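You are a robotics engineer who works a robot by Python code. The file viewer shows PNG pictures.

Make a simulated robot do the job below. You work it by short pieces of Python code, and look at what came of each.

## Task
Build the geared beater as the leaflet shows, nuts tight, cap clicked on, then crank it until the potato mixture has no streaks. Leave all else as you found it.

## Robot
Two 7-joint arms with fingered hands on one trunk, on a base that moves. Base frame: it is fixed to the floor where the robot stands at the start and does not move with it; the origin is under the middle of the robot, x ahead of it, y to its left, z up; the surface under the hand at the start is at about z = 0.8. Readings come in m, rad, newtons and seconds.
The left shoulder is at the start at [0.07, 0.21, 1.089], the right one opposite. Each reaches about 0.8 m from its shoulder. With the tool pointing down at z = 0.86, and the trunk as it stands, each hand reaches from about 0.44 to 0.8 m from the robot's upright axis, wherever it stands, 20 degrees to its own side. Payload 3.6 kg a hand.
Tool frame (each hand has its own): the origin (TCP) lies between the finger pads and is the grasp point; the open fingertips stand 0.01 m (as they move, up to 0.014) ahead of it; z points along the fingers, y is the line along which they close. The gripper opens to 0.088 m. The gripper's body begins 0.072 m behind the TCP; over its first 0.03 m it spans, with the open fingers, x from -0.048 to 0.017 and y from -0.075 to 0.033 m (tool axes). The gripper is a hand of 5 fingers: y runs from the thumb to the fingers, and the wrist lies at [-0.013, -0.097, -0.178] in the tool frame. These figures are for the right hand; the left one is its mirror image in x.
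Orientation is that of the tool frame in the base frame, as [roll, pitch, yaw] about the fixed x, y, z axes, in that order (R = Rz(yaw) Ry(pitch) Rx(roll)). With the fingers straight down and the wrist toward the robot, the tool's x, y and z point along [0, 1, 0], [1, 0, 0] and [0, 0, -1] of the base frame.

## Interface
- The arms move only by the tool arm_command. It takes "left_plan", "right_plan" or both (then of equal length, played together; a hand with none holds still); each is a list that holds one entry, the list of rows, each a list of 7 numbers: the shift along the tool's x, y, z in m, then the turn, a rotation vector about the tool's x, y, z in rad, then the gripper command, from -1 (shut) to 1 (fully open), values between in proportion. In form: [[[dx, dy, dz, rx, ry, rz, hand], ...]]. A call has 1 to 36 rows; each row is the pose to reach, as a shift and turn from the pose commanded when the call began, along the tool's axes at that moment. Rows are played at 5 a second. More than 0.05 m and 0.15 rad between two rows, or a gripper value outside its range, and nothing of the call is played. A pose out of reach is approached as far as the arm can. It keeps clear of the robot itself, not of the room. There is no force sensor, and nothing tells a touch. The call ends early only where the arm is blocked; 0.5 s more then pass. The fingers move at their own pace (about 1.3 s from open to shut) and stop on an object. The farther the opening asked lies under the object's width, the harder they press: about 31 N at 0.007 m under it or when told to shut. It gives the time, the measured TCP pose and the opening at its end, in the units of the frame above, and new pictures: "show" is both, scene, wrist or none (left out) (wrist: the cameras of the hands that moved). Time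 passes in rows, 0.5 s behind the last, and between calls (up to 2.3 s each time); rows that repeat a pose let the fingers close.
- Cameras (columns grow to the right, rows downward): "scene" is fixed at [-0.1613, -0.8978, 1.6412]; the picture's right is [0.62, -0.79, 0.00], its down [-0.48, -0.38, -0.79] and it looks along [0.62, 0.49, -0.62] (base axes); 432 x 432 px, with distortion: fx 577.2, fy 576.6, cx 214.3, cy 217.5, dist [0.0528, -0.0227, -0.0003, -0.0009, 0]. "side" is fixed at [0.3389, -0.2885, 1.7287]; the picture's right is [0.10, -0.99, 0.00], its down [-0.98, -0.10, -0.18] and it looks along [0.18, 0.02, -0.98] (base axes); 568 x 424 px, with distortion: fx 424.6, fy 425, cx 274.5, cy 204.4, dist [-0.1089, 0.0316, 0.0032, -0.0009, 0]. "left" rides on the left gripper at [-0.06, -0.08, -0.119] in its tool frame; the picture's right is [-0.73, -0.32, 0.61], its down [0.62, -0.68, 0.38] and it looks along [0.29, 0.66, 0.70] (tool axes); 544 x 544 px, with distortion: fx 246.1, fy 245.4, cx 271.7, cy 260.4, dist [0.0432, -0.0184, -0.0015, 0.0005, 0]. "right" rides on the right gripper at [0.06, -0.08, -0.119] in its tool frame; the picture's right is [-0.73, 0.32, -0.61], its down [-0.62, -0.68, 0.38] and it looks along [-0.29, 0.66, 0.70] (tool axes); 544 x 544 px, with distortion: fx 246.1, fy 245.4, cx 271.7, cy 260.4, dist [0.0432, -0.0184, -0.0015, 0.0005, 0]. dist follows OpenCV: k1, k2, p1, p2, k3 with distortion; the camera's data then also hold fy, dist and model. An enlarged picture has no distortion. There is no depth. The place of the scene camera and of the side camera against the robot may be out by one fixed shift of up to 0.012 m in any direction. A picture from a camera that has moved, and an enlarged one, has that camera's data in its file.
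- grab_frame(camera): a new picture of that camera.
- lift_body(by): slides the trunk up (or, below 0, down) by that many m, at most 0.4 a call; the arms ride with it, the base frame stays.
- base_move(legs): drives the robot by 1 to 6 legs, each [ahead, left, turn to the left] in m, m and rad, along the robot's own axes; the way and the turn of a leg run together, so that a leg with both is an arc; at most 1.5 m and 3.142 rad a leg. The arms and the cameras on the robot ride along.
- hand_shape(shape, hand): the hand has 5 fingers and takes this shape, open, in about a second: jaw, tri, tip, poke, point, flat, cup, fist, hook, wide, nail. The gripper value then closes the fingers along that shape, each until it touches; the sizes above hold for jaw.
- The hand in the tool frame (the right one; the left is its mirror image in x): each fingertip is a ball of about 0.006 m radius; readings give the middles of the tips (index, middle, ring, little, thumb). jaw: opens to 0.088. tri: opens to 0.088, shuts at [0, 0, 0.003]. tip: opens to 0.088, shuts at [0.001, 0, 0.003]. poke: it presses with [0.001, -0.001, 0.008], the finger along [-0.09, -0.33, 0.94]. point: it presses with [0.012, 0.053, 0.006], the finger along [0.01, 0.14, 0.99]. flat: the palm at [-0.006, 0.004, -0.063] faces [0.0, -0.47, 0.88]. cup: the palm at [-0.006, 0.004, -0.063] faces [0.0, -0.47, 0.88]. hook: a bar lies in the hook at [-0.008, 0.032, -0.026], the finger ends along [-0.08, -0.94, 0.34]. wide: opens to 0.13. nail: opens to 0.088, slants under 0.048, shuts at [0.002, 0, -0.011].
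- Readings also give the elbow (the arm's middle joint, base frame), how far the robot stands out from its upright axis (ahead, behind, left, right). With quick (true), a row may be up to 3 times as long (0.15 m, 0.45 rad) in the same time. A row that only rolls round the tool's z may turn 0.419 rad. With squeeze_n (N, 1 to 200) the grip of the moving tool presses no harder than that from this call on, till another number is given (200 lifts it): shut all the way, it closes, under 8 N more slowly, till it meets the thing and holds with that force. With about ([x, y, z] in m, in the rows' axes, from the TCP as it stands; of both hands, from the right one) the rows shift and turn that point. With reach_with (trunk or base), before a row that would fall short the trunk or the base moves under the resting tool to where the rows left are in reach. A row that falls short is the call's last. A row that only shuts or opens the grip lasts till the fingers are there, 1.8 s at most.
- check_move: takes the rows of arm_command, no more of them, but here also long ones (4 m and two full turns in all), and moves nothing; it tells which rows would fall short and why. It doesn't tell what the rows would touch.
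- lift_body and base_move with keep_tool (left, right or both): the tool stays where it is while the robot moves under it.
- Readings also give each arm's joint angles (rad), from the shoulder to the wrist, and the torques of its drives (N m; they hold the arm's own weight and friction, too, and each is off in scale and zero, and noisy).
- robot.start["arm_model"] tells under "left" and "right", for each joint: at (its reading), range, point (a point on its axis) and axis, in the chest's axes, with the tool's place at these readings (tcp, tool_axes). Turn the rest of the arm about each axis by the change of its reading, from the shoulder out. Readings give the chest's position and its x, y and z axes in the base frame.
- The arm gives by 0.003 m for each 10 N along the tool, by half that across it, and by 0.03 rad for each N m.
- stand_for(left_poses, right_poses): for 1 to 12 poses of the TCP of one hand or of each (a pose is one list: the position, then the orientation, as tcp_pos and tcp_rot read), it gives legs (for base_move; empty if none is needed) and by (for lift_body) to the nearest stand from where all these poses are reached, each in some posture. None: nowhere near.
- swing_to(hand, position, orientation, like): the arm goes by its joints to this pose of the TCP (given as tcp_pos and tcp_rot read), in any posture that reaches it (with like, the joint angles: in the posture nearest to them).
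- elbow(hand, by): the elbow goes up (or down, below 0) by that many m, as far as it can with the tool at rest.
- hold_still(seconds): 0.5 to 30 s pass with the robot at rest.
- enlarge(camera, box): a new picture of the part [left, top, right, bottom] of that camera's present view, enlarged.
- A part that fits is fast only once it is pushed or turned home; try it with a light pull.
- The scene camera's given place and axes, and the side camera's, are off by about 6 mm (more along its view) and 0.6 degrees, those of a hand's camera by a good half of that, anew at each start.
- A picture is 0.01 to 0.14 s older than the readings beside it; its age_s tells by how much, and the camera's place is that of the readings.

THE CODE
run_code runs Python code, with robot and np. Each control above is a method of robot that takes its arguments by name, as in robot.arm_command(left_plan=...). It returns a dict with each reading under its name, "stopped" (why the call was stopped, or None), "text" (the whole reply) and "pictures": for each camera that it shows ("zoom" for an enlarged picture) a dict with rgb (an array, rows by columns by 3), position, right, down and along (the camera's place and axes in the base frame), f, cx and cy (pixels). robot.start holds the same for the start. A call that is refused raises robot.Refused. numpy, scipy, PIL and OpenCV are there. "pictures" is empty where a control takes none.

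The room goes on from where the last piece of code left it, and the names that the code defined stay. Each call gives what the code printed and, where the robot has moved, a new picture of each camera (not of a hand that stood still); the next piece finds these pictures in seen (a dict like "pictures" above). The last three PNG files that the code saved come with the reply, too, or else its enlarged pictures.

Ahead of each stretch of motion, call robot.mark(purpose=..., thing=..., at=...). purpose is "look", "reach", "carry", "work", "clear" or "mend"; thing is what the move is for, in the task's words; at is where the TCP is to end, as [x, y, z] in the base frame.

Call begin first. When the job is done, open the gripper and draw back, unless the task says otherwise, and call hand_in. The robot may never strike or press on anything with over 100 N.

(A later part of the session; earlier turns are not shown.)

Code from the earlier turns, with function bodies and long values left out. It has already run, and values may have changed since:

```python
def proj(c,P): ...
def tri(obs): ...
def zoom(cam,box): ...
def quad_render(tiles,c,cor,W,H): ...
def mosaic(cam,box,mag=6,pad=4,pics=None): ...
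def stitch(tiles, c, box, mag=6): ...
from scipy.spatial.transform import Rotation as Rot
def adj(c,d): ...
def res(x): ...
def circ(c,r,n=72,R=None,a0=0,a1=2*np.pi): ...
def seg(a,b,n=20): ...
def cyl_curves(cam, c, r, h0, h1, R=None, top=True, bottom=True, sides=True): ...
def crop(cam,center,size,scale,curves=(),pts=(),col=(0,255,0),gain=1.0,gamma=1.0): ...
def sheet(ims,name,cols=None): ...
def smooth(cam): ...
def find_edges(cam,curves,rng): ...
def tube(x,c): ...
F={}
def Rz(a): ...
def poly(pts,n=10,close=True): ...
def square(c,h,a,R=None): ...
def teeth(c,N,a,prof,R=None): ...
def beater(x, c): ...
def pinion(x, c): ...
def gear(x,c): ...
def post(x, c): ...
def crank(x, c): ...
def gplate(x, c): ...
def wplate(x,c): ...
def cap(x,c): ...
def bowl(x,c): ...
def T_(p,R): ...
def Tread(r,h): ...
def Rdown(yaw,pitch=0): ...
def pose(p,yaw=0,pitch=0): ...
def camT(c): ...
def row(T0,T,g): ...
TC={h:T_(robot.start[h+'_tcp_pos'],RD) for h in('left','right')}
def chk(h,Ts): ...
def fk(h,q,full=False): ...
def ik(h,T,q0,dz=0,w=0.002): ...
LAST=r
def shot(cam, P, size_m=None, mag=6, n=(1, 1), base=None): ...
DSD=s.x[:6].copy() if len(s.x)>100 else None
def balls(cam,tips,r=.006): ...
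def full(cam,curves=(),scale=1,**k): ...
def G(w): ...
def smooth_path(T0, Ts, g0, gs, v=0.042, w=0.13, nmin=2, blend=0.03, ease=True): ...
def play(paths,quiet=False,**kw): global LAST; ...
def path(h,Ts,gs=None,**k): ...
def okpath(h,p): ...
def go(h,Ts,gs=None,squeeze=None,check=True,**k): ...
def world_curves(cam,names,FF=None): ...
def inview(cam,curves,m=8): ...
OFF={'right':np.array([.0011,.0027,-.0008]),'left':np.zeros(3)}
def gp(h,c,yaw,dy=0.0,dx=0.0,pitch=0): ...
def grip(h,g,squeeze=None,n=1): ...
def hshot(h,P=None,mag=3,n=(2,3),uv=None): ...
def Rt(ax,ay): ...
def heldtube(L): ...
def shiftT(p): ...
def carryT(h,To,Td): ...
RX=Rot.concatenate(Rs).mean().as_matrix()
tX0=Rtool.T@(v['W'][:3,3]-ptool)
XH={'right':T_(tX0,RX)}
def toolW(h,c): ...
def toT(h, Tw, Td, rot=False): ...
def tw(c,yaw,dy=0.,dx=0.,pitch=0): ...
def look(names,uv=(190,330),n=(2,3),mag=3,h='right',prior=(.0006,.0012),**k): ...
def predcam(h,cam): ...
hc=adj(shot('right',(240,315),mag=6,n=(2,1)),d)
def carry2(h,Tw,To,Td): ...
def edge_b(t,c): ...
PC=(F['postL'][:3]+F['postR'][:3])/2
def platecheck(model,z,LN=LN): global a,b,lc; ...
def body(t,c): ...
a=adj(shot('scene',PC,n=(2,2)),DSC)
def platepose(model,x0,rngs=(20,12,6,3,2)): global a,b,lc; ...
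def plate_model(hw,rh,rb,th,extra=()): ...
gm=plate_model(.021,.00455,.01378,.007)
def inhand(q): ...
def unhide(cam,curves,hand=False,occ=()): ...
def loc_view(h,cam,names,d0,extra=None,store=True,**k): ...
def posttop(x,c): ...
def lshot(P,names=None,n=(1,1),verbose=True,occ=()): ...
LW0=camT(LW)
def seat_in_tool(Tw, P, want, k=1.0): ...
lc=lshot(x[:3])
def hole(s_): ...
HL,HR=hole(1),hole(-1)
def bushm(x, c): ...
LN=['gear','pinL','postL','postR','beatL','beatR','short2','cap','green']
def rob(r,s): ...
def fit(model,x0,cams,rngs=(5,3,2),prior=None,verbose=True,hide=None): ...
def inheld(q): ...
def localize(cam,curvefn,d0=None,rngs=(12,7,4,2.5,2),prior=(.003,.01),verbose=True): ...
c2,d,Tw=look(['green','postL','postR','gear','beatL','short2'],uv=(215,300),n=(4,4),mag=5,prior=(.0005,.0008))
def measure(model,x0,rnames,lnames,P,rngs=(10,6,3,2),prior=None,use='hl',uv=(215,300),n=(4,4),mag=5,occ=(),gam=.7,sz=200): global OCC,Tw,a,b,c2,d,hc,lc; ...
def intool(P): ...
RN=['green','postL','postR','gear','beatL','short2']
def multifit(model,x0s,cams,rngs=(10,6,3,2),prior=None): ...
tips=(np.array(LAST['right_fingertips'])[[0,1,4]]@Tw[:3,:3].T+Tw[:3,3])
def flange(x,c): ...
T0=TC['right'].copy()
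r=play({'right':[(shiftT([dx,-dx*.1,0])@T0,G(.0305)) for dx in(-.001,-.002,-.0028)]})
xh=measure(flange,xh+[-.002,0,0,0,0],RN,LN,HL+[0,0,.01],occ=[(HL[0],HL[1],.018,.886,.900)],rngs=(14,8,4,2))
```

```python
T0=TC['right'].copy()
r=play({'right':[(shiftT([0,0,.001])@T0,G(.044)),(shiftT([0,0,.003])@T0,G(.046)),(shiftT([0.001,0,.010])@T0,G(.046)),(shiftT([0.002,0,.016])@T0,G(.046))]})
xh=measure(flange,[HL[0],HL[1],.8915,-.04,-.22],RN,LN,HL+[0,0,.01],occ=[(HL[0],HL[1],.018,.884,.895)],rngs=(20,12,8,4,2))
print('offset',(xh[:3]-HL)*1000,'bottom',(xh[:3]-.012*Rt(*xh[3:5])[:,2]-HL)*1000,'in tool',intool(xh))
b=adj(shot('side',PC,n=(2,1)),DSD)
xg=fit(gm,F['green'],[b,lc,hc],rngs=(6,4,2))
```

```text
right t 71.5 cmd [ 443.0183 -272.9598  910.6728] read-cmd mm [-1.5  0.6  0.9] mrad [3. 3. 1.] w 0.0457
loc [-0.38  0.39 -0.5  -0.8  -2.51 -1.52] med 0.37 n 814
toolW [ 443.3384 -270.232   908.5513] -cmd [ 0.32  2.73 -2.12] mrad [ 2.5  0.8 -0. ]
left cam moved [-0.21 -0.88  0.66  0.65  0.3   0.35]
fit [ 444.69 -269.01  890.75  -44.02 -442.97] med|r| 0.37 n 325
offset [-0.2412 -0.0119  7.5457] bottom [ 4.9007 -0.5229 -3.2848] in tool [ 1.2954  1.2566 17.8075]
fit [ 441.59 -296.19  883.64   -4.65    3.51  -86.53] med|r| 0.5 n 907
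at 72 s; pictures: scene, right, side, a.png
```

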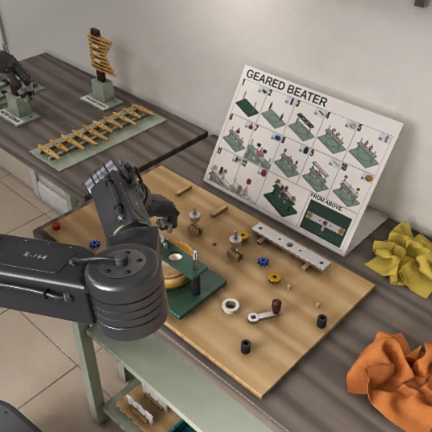

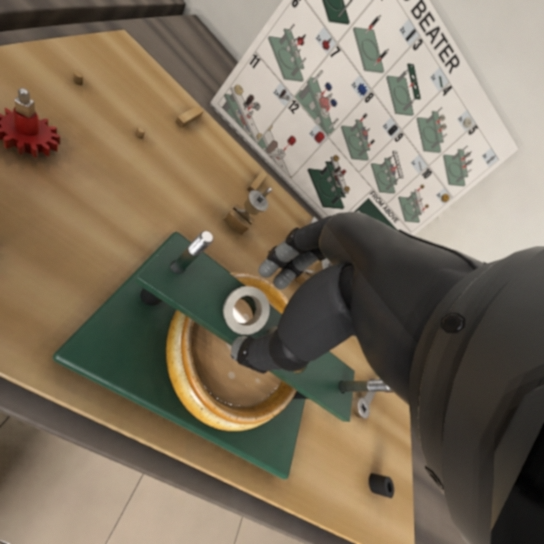

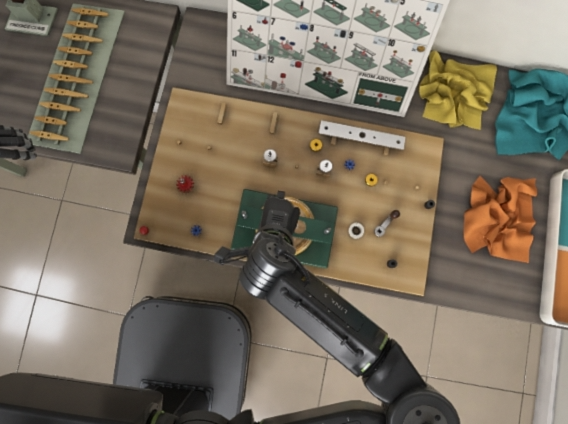

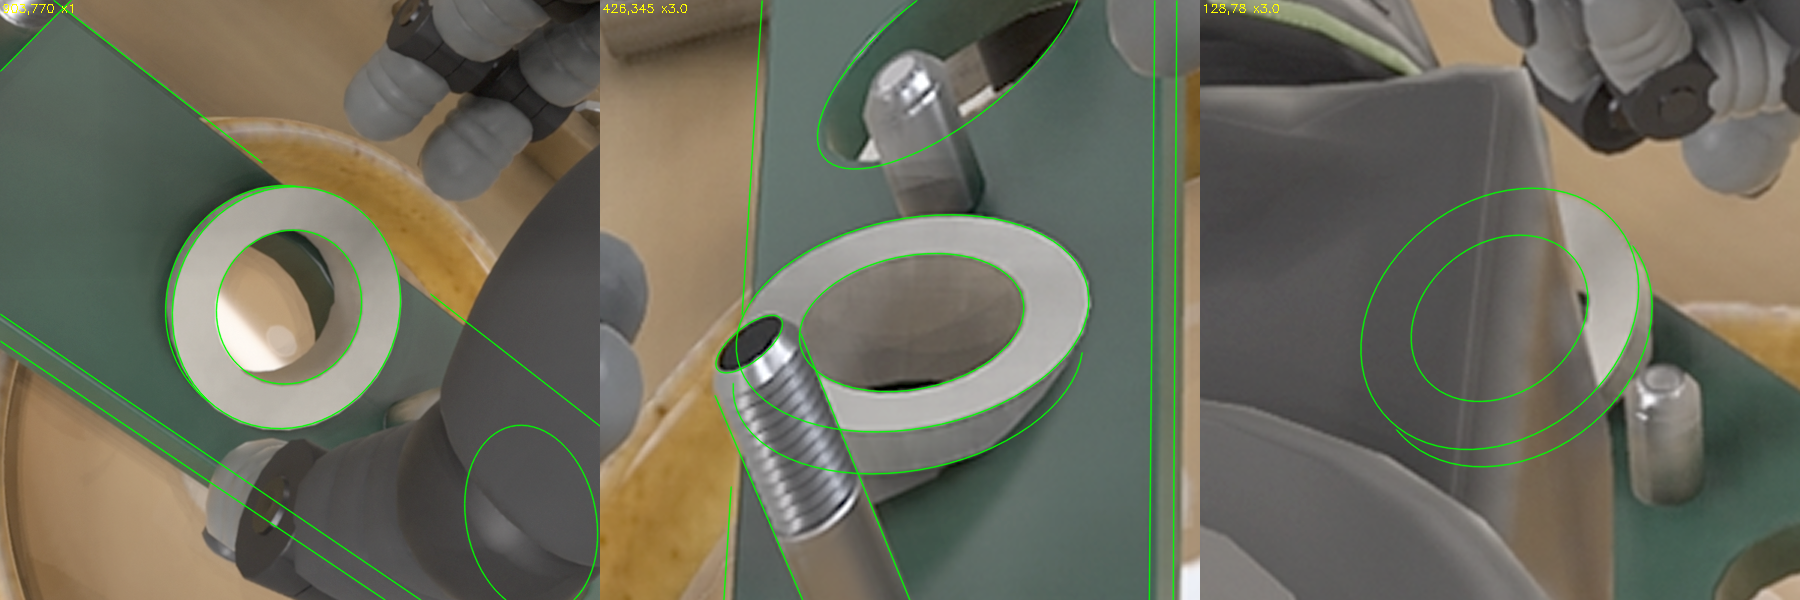

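```python
F['green'][:2]=xg[:2]; F['green'][5]=xg[5]; HL,HR=hole(1),hole(-1)
T0=seat_in_tool(Tw,HL,[0,.001,.0105+.004])
g=G(.0135)
rows=[(shiftT([-.001,0,.015])@T0,G(.03)),(shiftT([-.002,0,.015])@T0,g),(shiftT([-.002,0,.0125])@T0,g)]
rows+=[(shiftT([dx,0,z])@T0,g) for dx,z in[(-.002,.010),(-.0015,.008),(-.001,.006),(-.0004,.004),(0,.002),(0,.0005)]]
r=play({'right':rows}); print(r['right_fingertips'])
xh=measure(flange,[HL[0],HL[1],.8885,0,-.05],RN,LN,HL+[0,0,.01],occ=[(HL[0],HL[1],.018,.884,.895)],rngs=(20,12,8,4,2))
print('offset',(xh[:3]-HL)*1000,'in tool',intool(xh))
```

```text
right t 73.9 cmd [ 442.6573 -271.4705  900.3225] read-cmd mm [-2.2  3.6  6.6] mrad [ 3. -5. -1.] w 0.0115
[[0.0068, 0.0103, 0.0025], [-0.0078, 0.0112, 0.0024], [-0.0211, -0.0058, -0.0472], [-0.0296, -0.0072, -0.0515], [-0.0002, -0.0124, 0.0027]]
loc [-1.51 -0.87 -0.69 -0.94 -1.33  0.68] med 0.3 n 792
toolW [ 441.2044 -266.8352  903.5756] -cmd [-1.45  4.64  3.25] mrad [ 1.7 -6.2  0.1]
left cam moved [-1.1  -0.39  0.59  0.05 -0.27  0.18]
fit [ 446.7  -268.83  887.11  248.9  -161.76] med|r| 0.52 n 193
offset [ 2.7342 -0.04    3.9142] in tool [-1.549   5.5457 16.4916]
at 74 s; pictures: scene, right, side, a.png
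```

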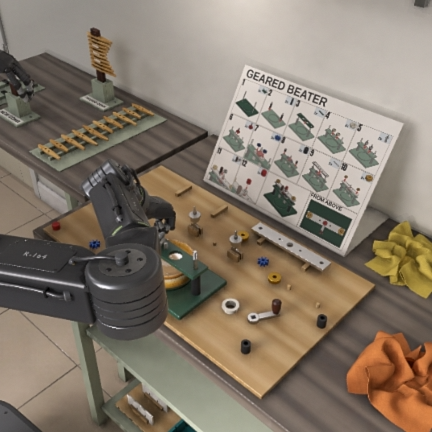

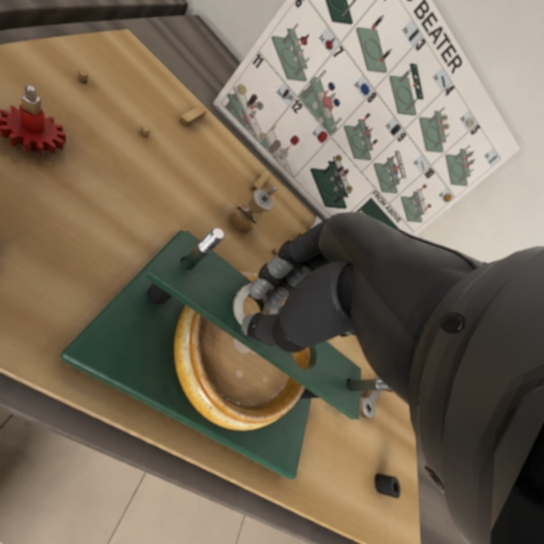

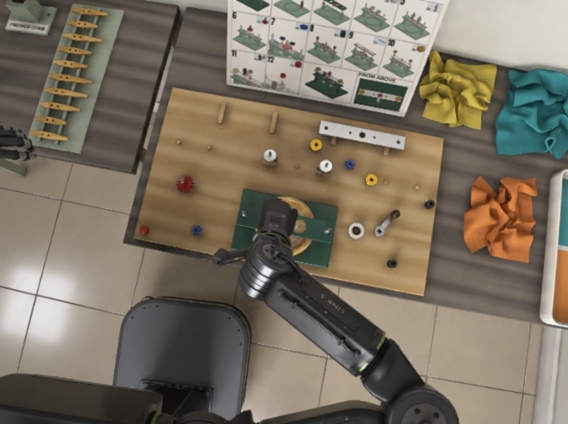

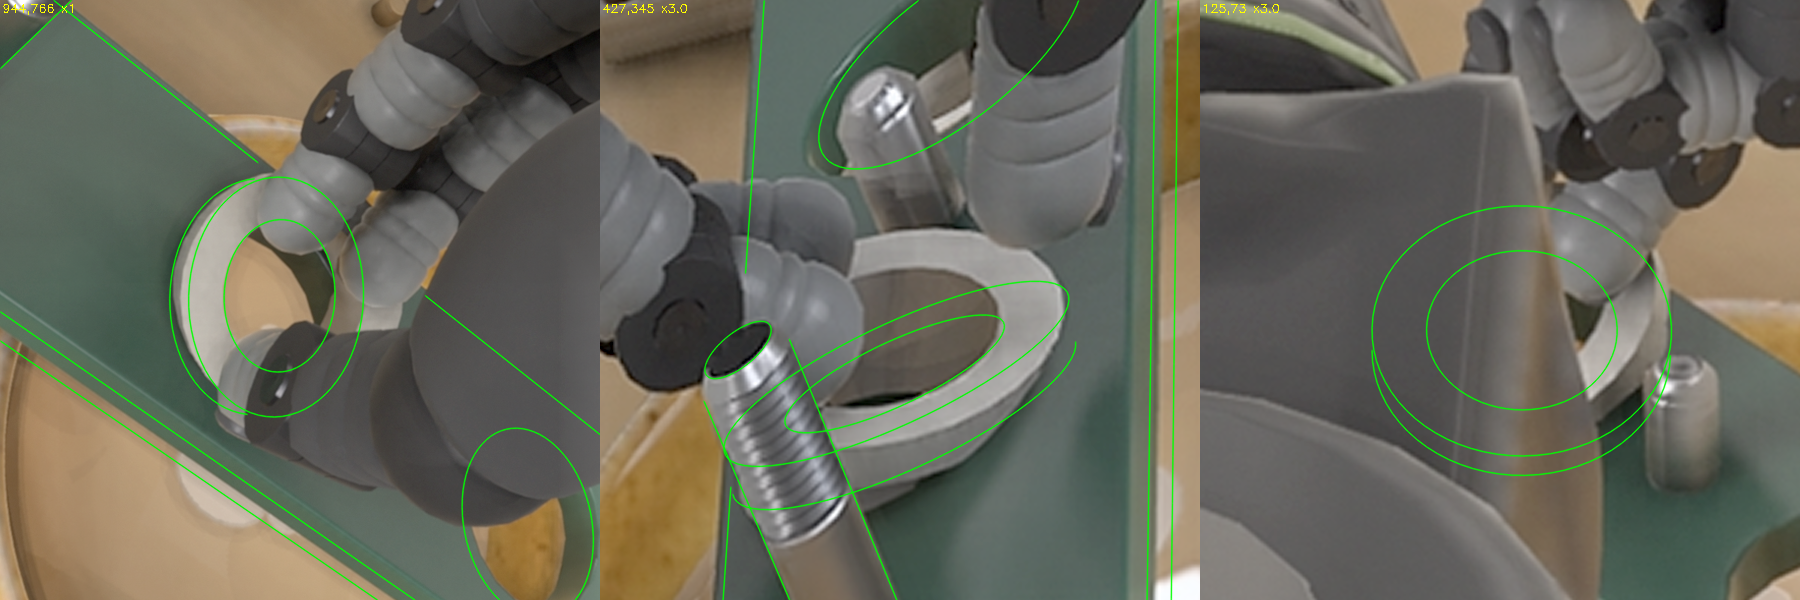

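```python
T0=TC['right'].copy()
r=go('right',shiftT([0,0,.02])@T0,G(.02),v=.01)
xh=measure(flange,[HL[0]+.001,HL[1],.8905,-.04,-.44],RN,LN,HL+[0,0,.01],occ=[(HL[0],HL[1],.018,.884,.895)],rngs=(20,12,8,4,2))
b=adj(shot('side',PC,n=(2,1)),DSD)
xg=fit(gm,F['green'],[b,lc,hc],rngs=(6,4,2))
F['green'][:2]=xg[:2]; F['green'][5]=xg[5]; HL,HR=hole(1),hole(-1)
print('offset',(xh[:3]-HL)*1000,'bottom',(xh[:3]-.012*Rt(*xh[3:5])[:,2]-HL)*1000,'in tool',intool(xh))
sheet([crop(hc,xh[:3],400,2,gamma=.7),crop(lc,xh[:3],160,5,gamma=.7)],'b.png')
```

```text
right t 75.1 cmd [ 442.6573 -271.4705  920.3225] read-cmd mm [0.  2.7 2.3] mrad [3. 1. 0.] w 0.0196
loc [-1.76 -0.04 -0.22 -0.55 -0.66 -0.08] med 0.42 n 913
toolW [ 443.0164 -266.9141  919.6717] -cmd [ 0.36  4.56 -0.65] mrad [2.6 0.7 0.4]
left cam moved [-0.49 -0.69  0.78  0.5  -0.23  0.47]
fit [ 445.28 -268.93  890.72  -40.38 -446.04] med|r| 0.4 n 317
fit [ 442.11 -296.1   883.7    -4.89    5.02  -87.96] med|r| 0.52 n 897
offset [ 0.7478 -0.2209  7.5153] bottom [ 5.9231 -0.6894 -3.3012] in tool [-1.8847  2.4511 28.9496]
at 75 s; pictures: scene, right, side, a.png, b.png
```

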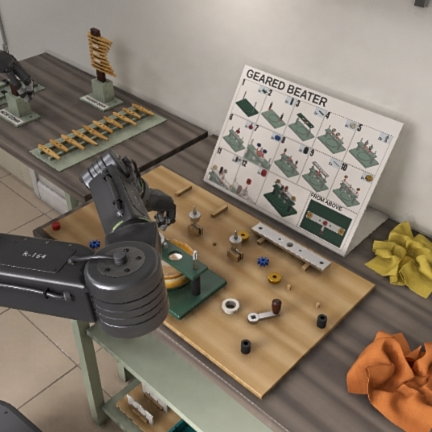

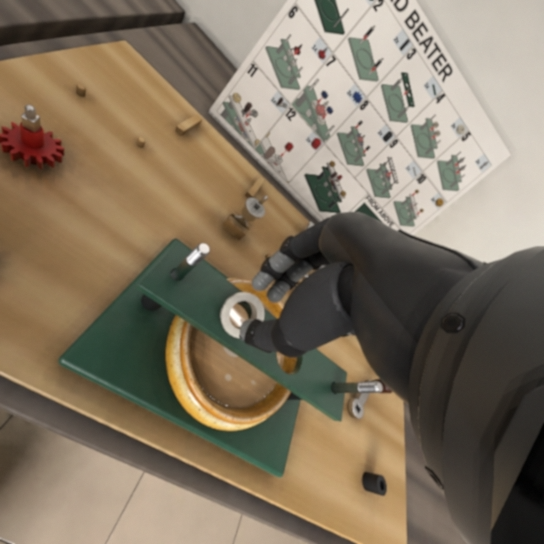

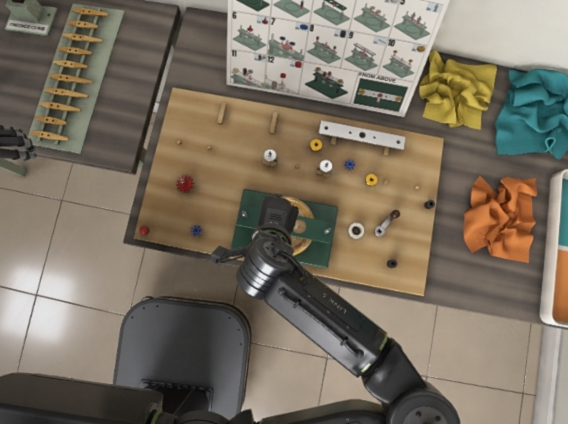

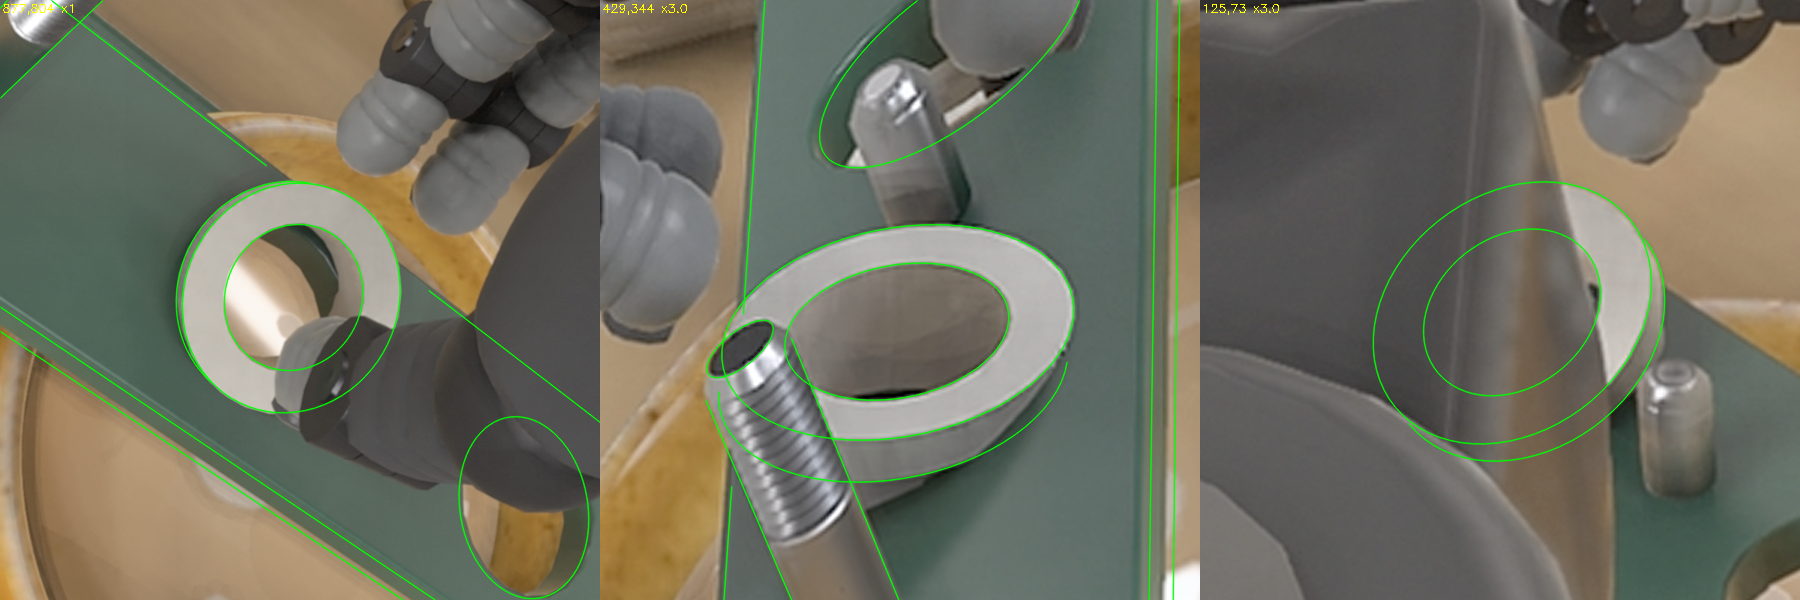

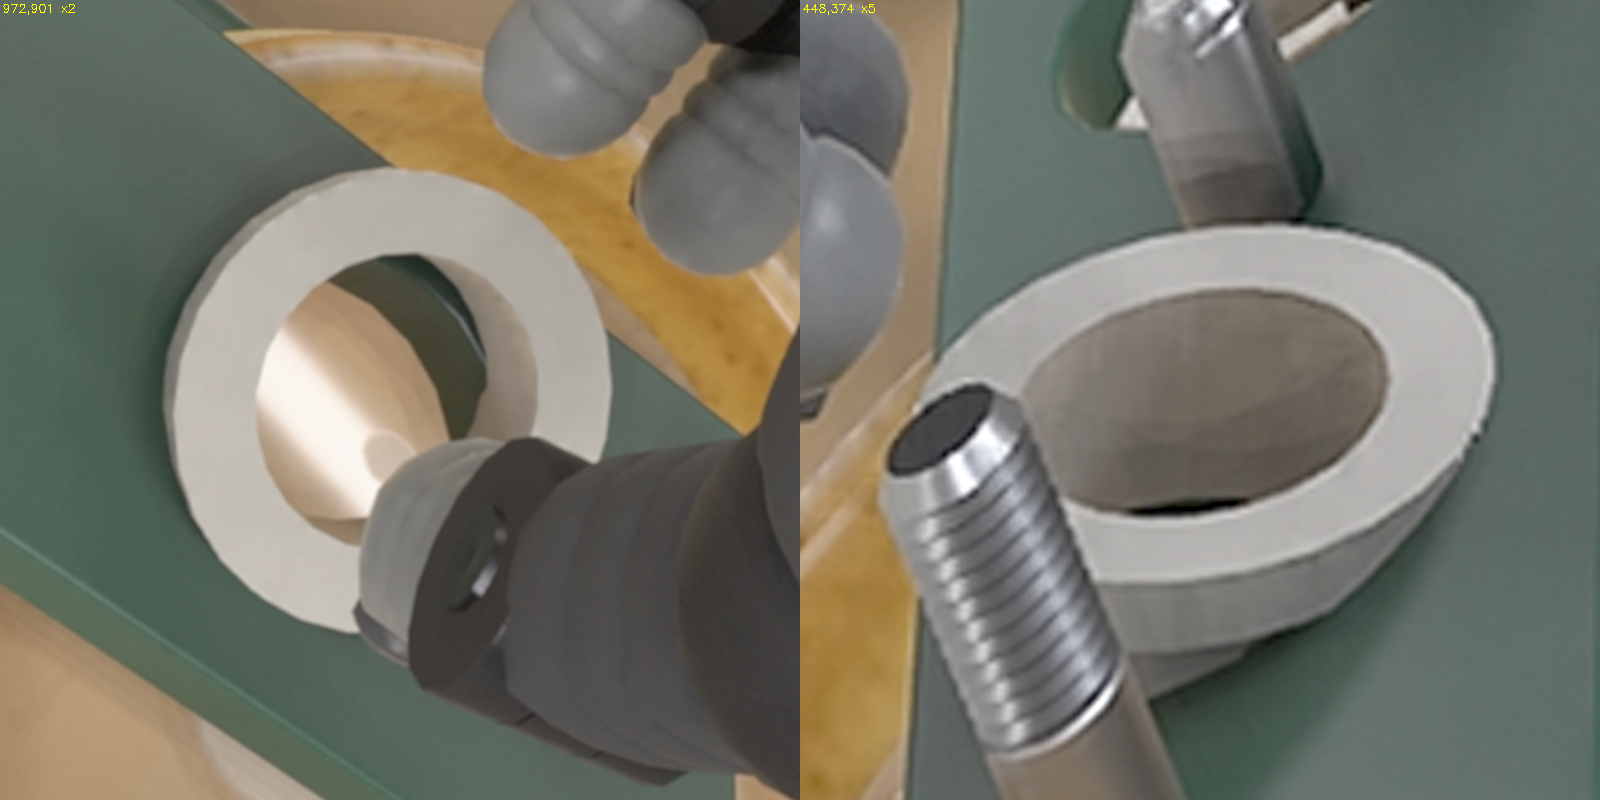

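```python
tips=(np.array(LAST['right_fingertips'])[[0,1,4]]@Tw[:3,:3].T+Tw[:3,3]); print(LAST['right_fingertips'])
ctr=tips.mean(0)
ims=[crop(hc,ctr,400,1.5,balls(hc,tips),gamma=.7),crop(lc,ctr,200,3,balls(lc,tips),gamma=.7),crop(a,ctr,150,4,balls(a,tips),gamma=.7)]
sheet(ims,'a.png')
for c in (hc,lc,a): print(proj(c,tips).round(1).tolist())
for n in('postL','postR'): fit(posttop,F[n],[lc,b,hc]+([a] if n=='postR' else []),rngs=(3,2),prior=[1,1,1,1e-5,1e-5,1e-6])
```

```text
[[0.0069, 0.016, 0.0031], [-0.0075, 0.0163, 0.0036], [-0.0211, -0.0058, -0.0472], [-0.0296, -0.0072, -0.0515], [-0.0004, -0.0169, 0.0028]]
[[1262.2, 938.7], [1336.7, 999.7], [1212.6, 1175.8]]
[[447.8, 418.9], [450.0, 390.4], [563.9, 332.8]]
[[236.9, 86.1], [267.1, 105.9], [176.3, 141.5]]
fit [ 449.44 -214.83  926.81    3.02    3.97  887.  ] med|r| 0.25 n 310
fit [ 434.98 -378.73  927.39    3.01    3.99  887.  ] med|r| 0.23 n 186
at 75 s; pictures: a.png
```

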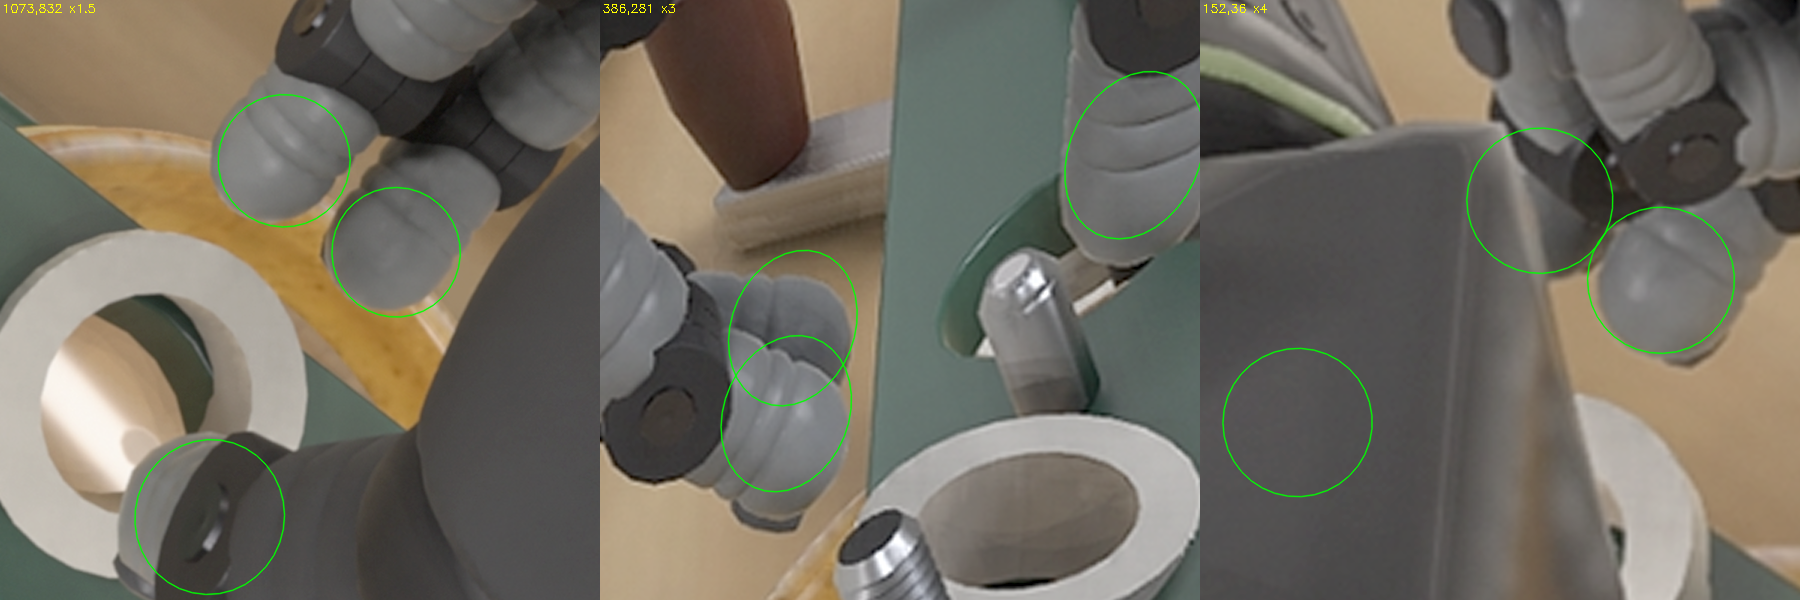

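```python
sh={0:[(hc,(-4.7,-3.3)),(lc,(0,8.3))],1:[(hc,(-4.7,-3.3)),(lc,(-1.3,8.3)),(a,(1.2,1.5))],2:[(hc,(-11,-3.3)),(lc,(-1,8.3))]}
for i in sh:
    P,e=tri([(c,proj(c,tips[i])+np.array(s_)) for c,s_ in sh[i]]); print(i,intool(P),(Tw[:3,:3].T@(P-tips[i]))*1000,e*1000)
```

```text
0 [ 7.1068 16.9806  4.8912] [0.2068 0.9806 1.7912] [0.2651 0.2651]
1 [-7.116  17.2646  5.0833] [0.384  0.9646 1.4833] [0.2405 0.198  0.143 ]
2 [  0.3164 -16.3368   4.3869] [0.7164 0.5632 1.5869] [0.2158 0.2158]
at 75 s; pictures: none, as the robot has not moved
```

```python
XH['right']=T_(tX0-[.0004,.0008,.0016],RX)
def predcam(h,cam):
    Tw=shiftT([.0018,.0024,-.0045])@Tread(LAST,h)@XH[h]; Tg=camT(cam)
    return np.r_[Tw[:3,3]-Tg[:3,3],Rot.from_matrix(Tw[:3,:3]@Tg[:3,:3].T).as_rotvec()]
Tw=toolW('right',hc); OFF['right']=np.array([.0013,.0042,-.0026]); print(Tw[:3,3]-TC['right'][:3,3])
n_=Rt(*xh[3:5])[:,2]; e_=np.array([0,0,1.])-n_*n_[2]; e_/=np.linalg.norm(e_)
Rb=np.stack([np.cross(e_,-n_),e_,-n_],1); print(n_,e_)
Pg=xh[:3]+.0129*e_+.002*n_
Tg=T_(Pg-OFF['right'],Rb); Tpre=shiftT(.014*n_)@Tg
p=path('right',[Tpre],G(.014)); print(okpath('right',p+[(Tg,G(.014))]),len(p),Tpre[:3,3],TC['right'][:3,3])
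```

```text
[ 0.0012  0.0049 -0.0023]
[-0.4313  0.039   0.9014] [ 0.8977 -0.0813  0.433 ]
right hand would fall short: row 4, 5, 6, 7 (row 4: joint 4 at its end (1 is at the shoulder); short by 0.001 m and 0.052 rad; the last pose is in reach with the trunk moved by 0.05 m; with reach_with the robot looks for a place from which the rows are in reach)
right fingertips at the last pose, as now bent (base frame): [[0.47, -0.267, 0.907], [0.47, -0.281, 0.906], [0.426, -0.291, 0.942], [0.423, -0.3, 0.946], [0.44, -0.271, 0.892]]
False 6 [ 0.4487 -0.2736  0.9133] [ 0.4427 -0.2715  0.9203]
at 75 s; pictures: scene, side
```

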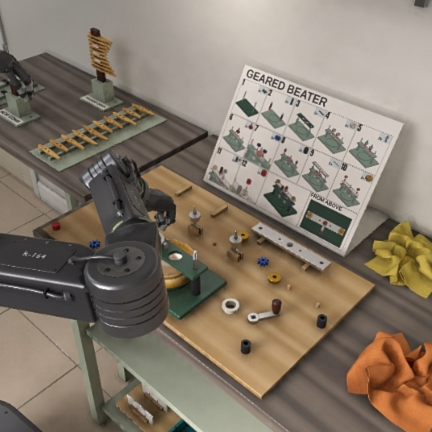

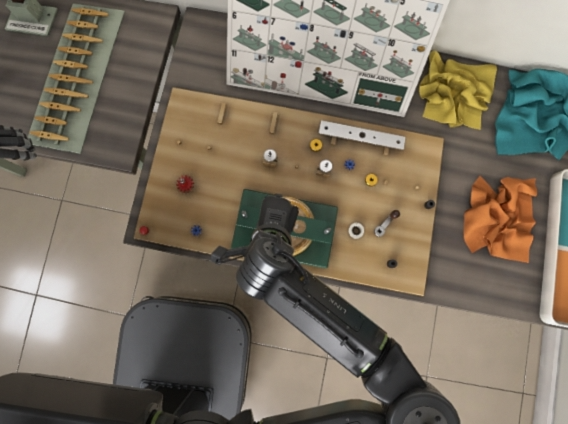

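```python
robot.mark(purpose='mend',thing='bush (left)',at=Pg.tolist())
r=robot.lift_body(by=0.055,keep_tool='both'); LAST=r
for h in('left','right'): print(h,(Tread(r,h)[:3,3]-TC[h][:3,3])*1000,Rot.from_matrix(Tread(r,h)[:3,:3]@TC[h][:3,:3].T).as_rotvec()*1000)
print(r['chest position'],r['stopped'])
p=path('right',[Tpre],G(.014)); ok=okpath('right',p+[(Tg,G(.014))]); assert ok
play({'right':p})
c=shot('left',(345,130),mag=6,n=(2,3)); Tg_=camT(c); d0=np.r_[LW0[:3,3]-Tg_[:3,3],Rot.from_matrix(LW0[:3,:3]@Tg_[:3,:3].T).as_rotvec()]
LWn,_=localize(c,lambda c:world_curves(c,LN),d0,rngs=(25,16,10,6,3,2),prior=(.002,.003)); LW0=camT(LWn)
xh=measure(flange,xh,RN,LN,HL+[0,0,.01],occ=[(HL[0],HL[1],.018,.884,.895)],rngs=(8,4,2))
print('Pg in tool',intool(Pg),LAST['right_fingertips'],Tw[:3,:3].T@n_)
```

```text
left [ 1.1 -0.1  0.5] [-5.6144  2.5271  2.4102]
right [0.5427 3.0705 0.8775] [3.1271 1.3259 0.4725]
[0.0032, -0.0005, 1.143] None
right t 78.1 cmd [ 448.6555 -273.5533  913.3235] read-cmd mm [0.7 3.2 0.9] mrad [5. 1. 1.] w 0.0133
loc [ 0.23 -0.35  0.66  0.57  0.14  0.25] med 0.46 n 1560
loc [-0.45  0.19  0.59  3.05  0.43 -0.53] med 0.42 n 449
toolW [ 450.682  -267.6394  910.0202] -cmd [ 2.03  5.91 -3.3 ] mrad [8.1 1.2 1. ]
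left cam moved [-0.01 -0.06  0.12  0.12  0.17  0.18]
fit [ 445.09 -268.63  890.69  -34.7  -445.02] med|r| 0.35 n 280
Pg in tool [-1.8728 -0.1777 13.1061] [[0.0075, 0.0135, 0.0035], [-0.0067, 0.0128, 0.0035], [-0.0211, -0.0058, -0.0472], [-0.0296, -0.0072, -0.0515], [-0.0009, -0.0142, 0.0039]] [ 0.0076 -0.002  -1.    ]
at 78 s; pictures: scene, right, side, a.png
```

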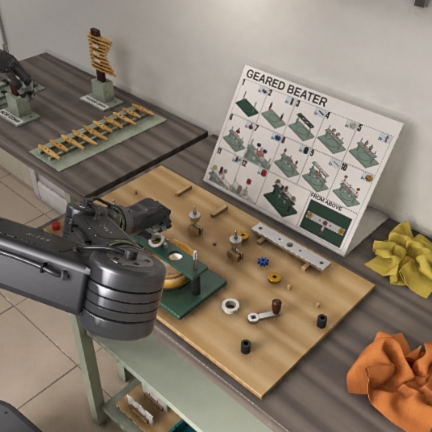

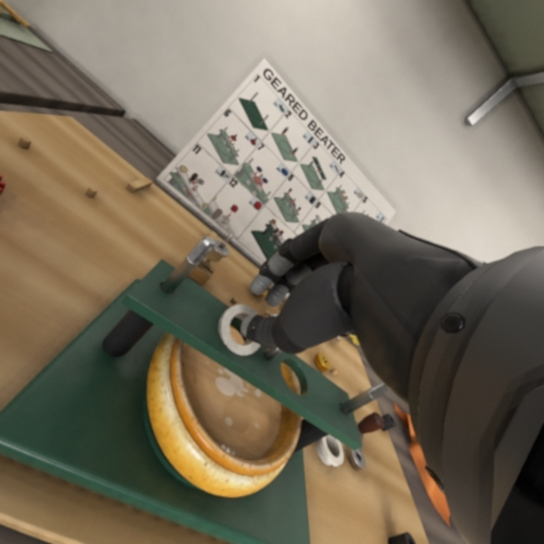

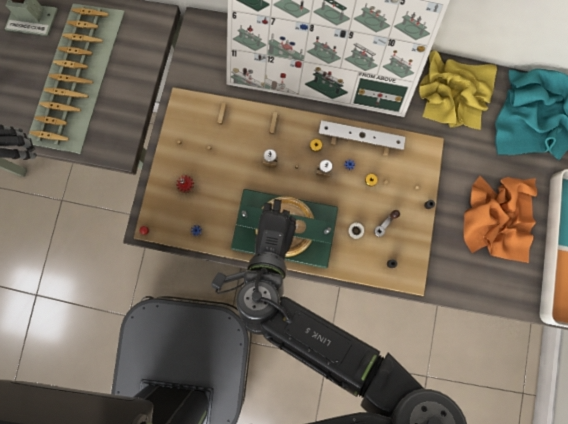

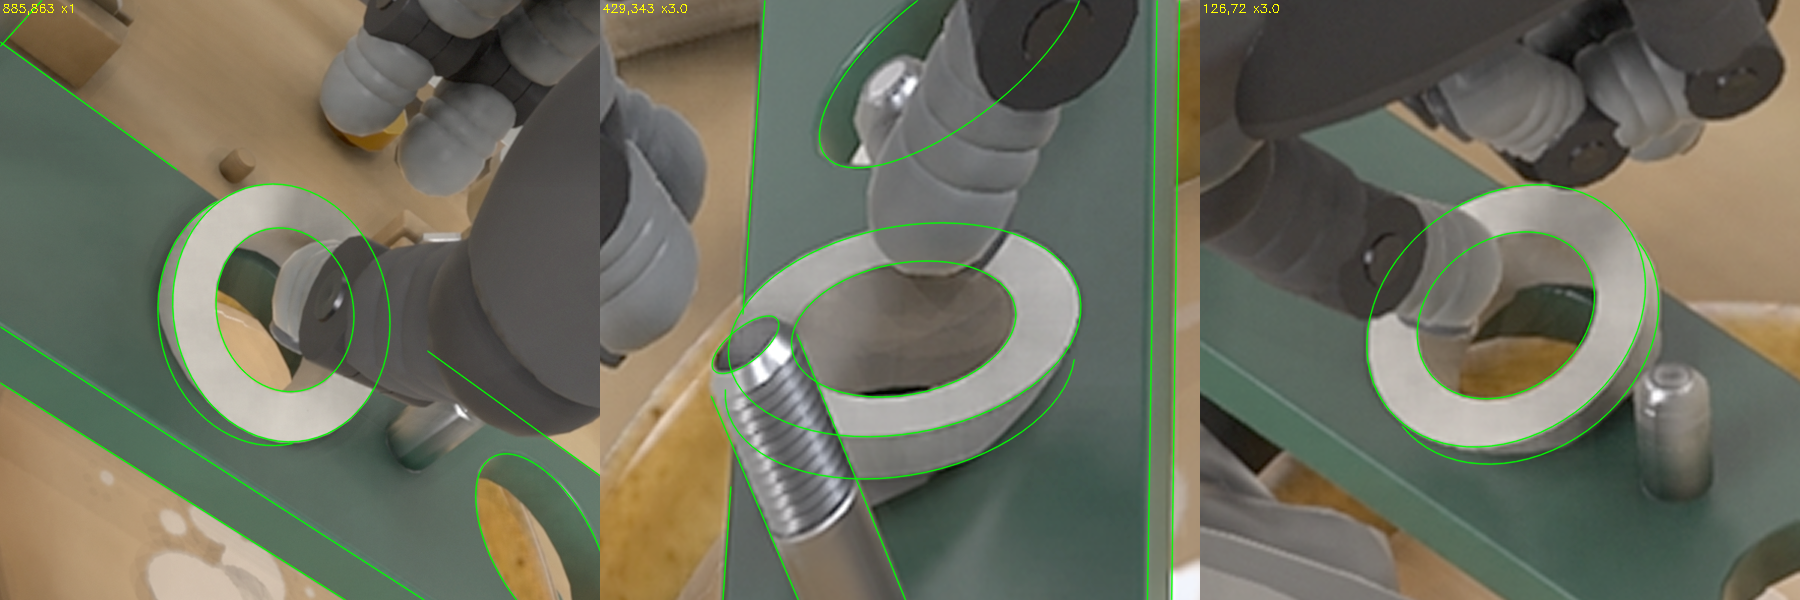

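```python
dlt=Pg-Tw[:3,3]; lat=Tw[:3,0]*(dlt@Tw[:3,0])
go('right',shiftT(dlt-0.35*lat)@TC['right'],v=.006)
xh=measure(flange,xh,RN,LN,HL+[0,0,.01],occ=[(HL[0],HL[1],.018,.884,.895)],rngs=(4,2),use='hls')
print('Pg in tool',intool(Pg),'top centre in tool',intool(xh),LAST['right_fingertips'])
```

```text
right t 79.5 cmd [ 454.0254 -275.1608  901.4128] read-cmd mm [-0.3  1.2  2.4] mrad [-0. -1.  3.] w 0.0133
loc [ 0.41  0.29 -0.5   2.55 -0.69 -0.97] med 0.47 n 434
toolW [ 455.8917 -271.2353  898.6996] -cmd [ 1.87  3.93 -2.71] mrad [ 2.5 -1.4  2.5]
left cam moved [-0.17 -0.09  0.24  0.13 -0.01  0.06]
fit [ 445.19 -268.74  890.59  -31.25 -445.82] med|r| 0.27 n 397
Pg in tool [ 1.3377 -0.2741  0.5327] top centre in tool [  1.526  -13.3248   2.586 ] [[0.0075, 0.0135, 0.0035], [-0.0067, 0.0128, 0.0035], [-0.0211, -0.0058, -0.0472], [-0.0296, -0.0072, -0.0515], [-0.0009, -0.0142, 0.0039]]
at 79 s; pictures: scene, right, side, a.png
```

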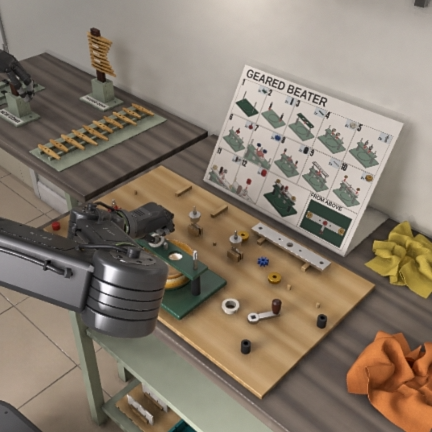

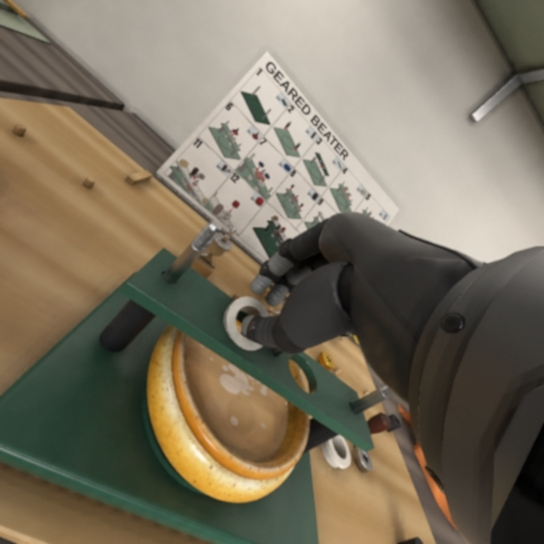

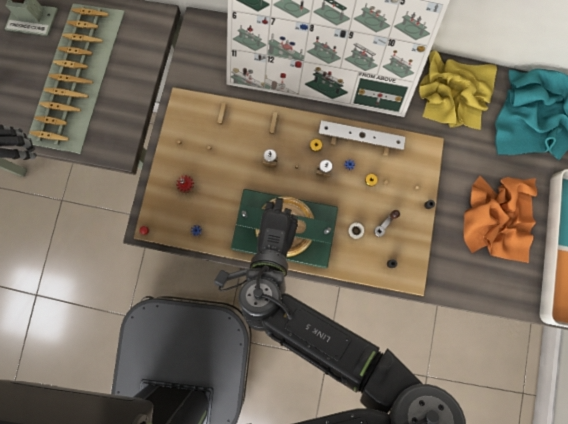

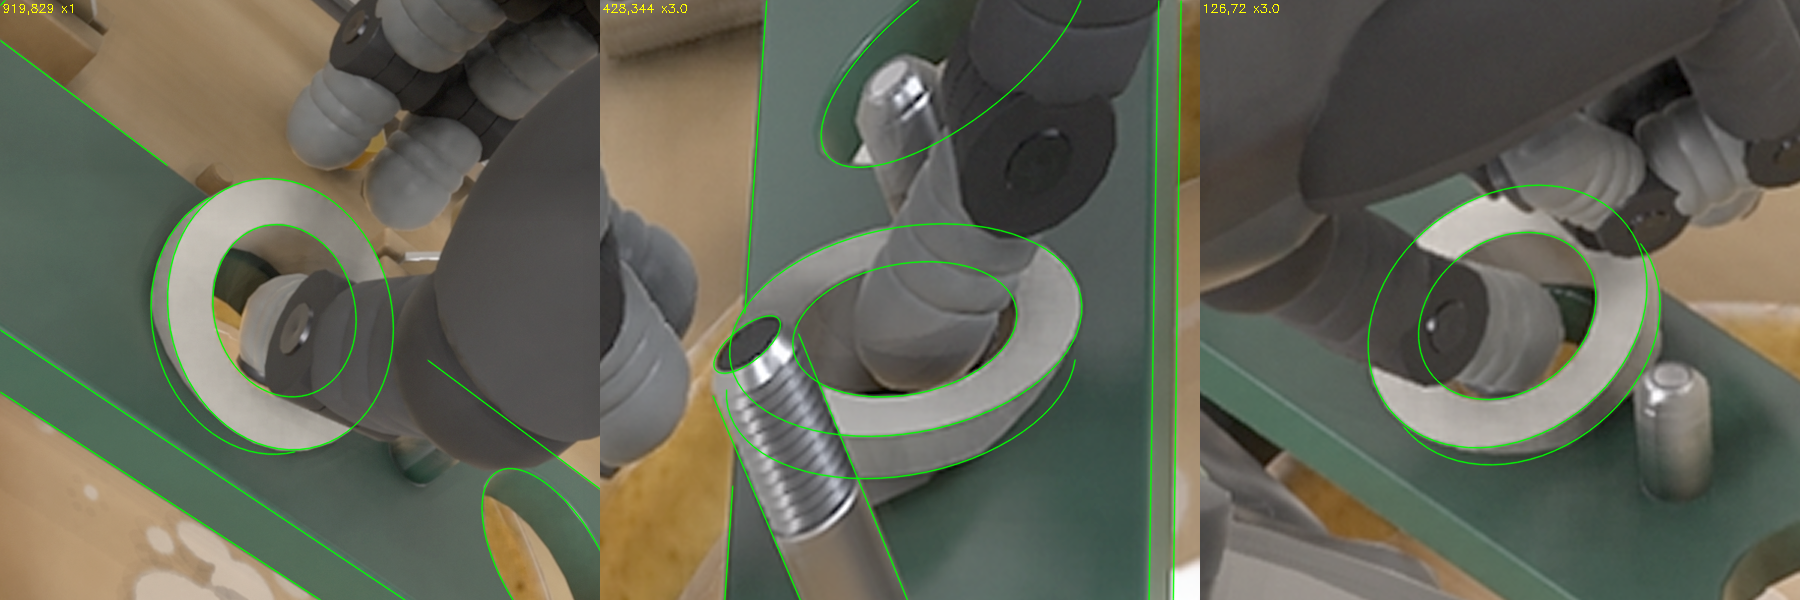

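```python
T=TC['right']@shiftT([.0009,0,.0005])
r=play({'right':[(T,G(.014)),(T,-1)]},squeeze_n=8)
xh=measure(flange,xh,RN,LN,HL+[0,0,.01],occ=[(HL[0],HL[1],.018,.884,.895)],rngs=(12,8,4,2),use='hls')
print('top centre in tool',intool(xh),Tw[:3,:3].T@Rt(*xh[3:5])[:,2],LAST['right_fingertips'])
```

```text
right t 81.2 cmd [ 454.3221 -274.284   900.9621] read-cmd mm [-0.8  1.1  2.2] mrad [-0. -1.  3.] w 0.0009
loc [ 1.18  0.07 -0.01  2.44 -1.98 -2.15] med 0.5 n 445
toolW [ 456.4797 -270.8059  898.7667] -cmd [ 2.16  3.48 -2.2 ] mrad [ 2.4 -2.7  1.3]
left cam moved [-0.04 -0.09  0.21  0.06  0.13  0.02]
fit [ 444.82 -269.09  892.45   12.79 -368.45] med|r| 0.26 n 392
top centre in tool [  0.655  -13.3489   0.569 ] [-0.042   0.0841 -0.9956] [[0.0075, 0.0072, 0.0028], [-0.0081, 0.0065, 0.0031], [-0.0206, -0.0062, -0.0509], [-0.0292, -0.0074, -0.0565], [0.0003, -0.0059, 0.0023]]
at 81 s; pictures: scene, right, side, a.png
```

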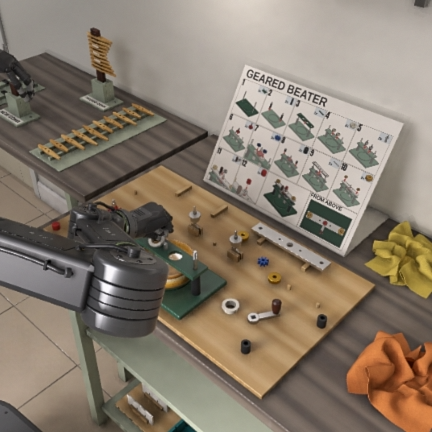

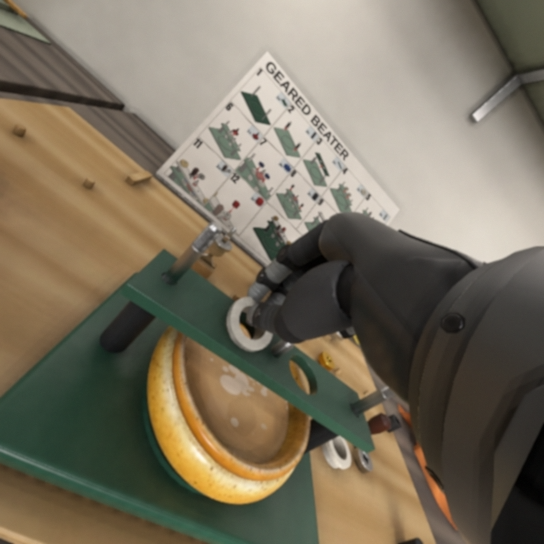

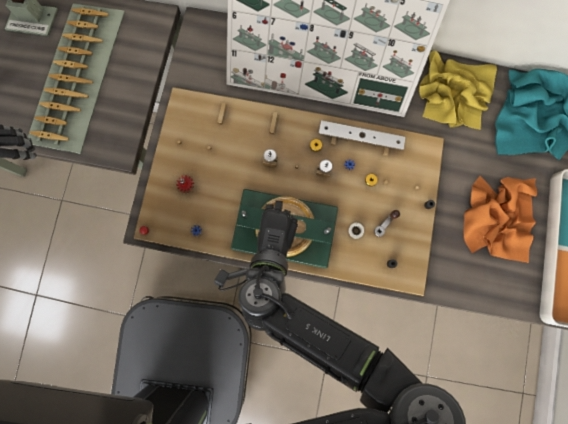

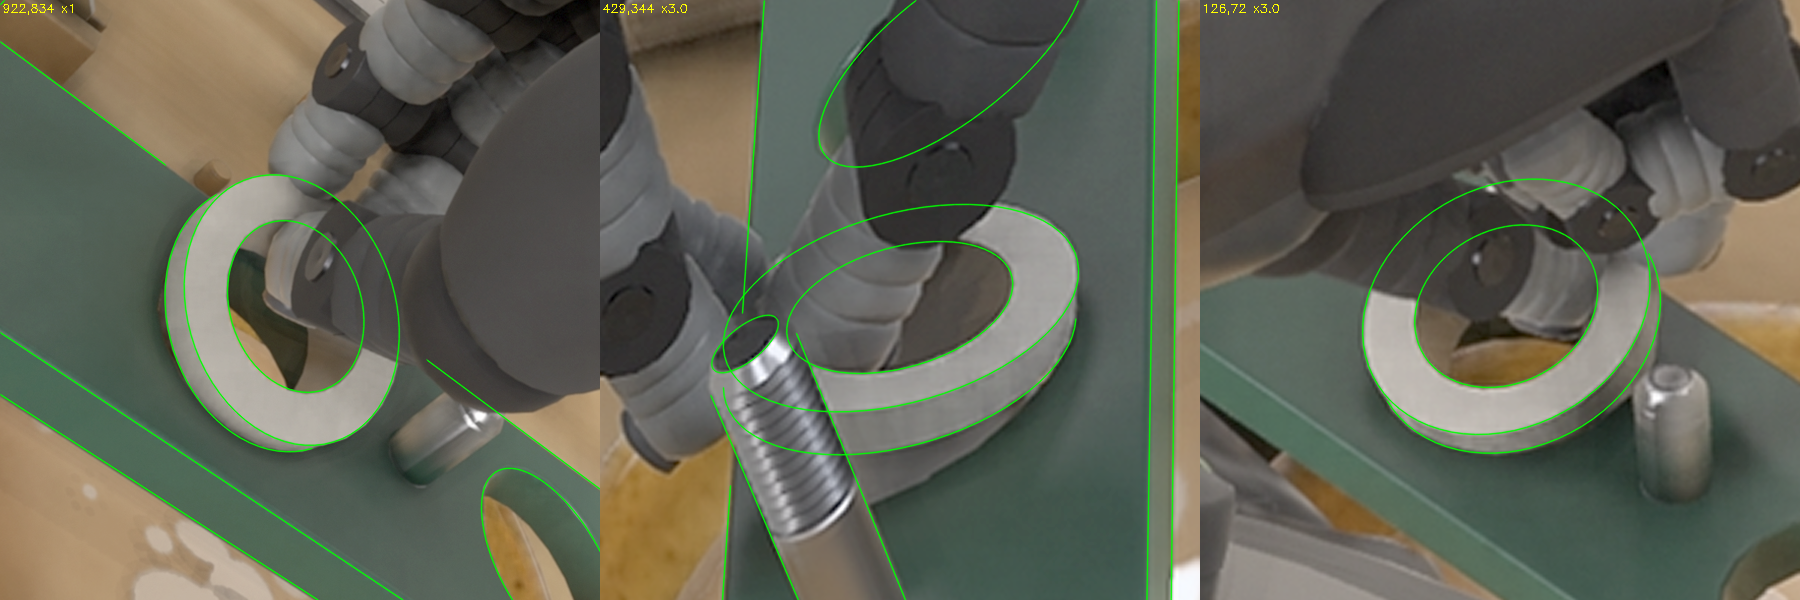

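```python
To=T_(xh[:3],Rt(*xh[3:5]))
T1=shiftT([0,0,.004])@TC['right']
T2=carry2('right',Tw,To,T_(HL+[0,0,.0145],np.eye(3)))
go('right',[T1,T2],v=.006,w=.08,blend=.002)
xh=measure(flange,[HL[0],HL[1],HL[2]+.0145,0,0],RN,LN,HL+[0,0,.01],occ=[(HL[0],HL[1],.018,.884,.898)],rngs=(16,10,6,4,2),use='hl')
print('offset',(xh[:3]-HL)*1000,'bottom',(xh[:3]-.012*Rt(*xh[3:5])[:,2]-HL)*1000,'top centre in tool',intool(xh),Tw[:3,:3].T@Rt(*xh[3:5])[:,2],LAST['right_fingertips'])
```

```text
right t 83.1 cmd [ 455.5321 -273.8492  901.6122] read-cmd mm [-0.2  3.3  1.3] mrad [0. 2. 0.] w 0.0008
loc [-0.26 -1.68  0.56  2.   -1.67  1.16] med 0.49 n 645
toolW [ 457.1167 -269.4393  898.9636] -cmd [ 1.58  4.41 -2.65] mrad [2.1 0.5 1.2]
left cam moved [-0.1  -0.12  0.26  0.13  0.01  0.03]
fit [ 443.93 -268.04  897.2   -15.96   -0.82] med|r| 0.26 n 241
offset [-0.5984  0.6715 13.9975] bottom [-0.5885  0.4801  1.999 ] top centre in tool [  0.41   -13.3556   0.6704] [-0.027   0.0789 -0.9965] [[0.0075, 0.0072, 0.0028], [-0.0081, 0.0065, 0.0031], [-0.0211, -0.004, -0.0538], [-0.031, -0.0063, -0.0591], [0.0003, -0.0059, 0.0023]]
at 83 s; pictures: scene, right, side, a.png
```

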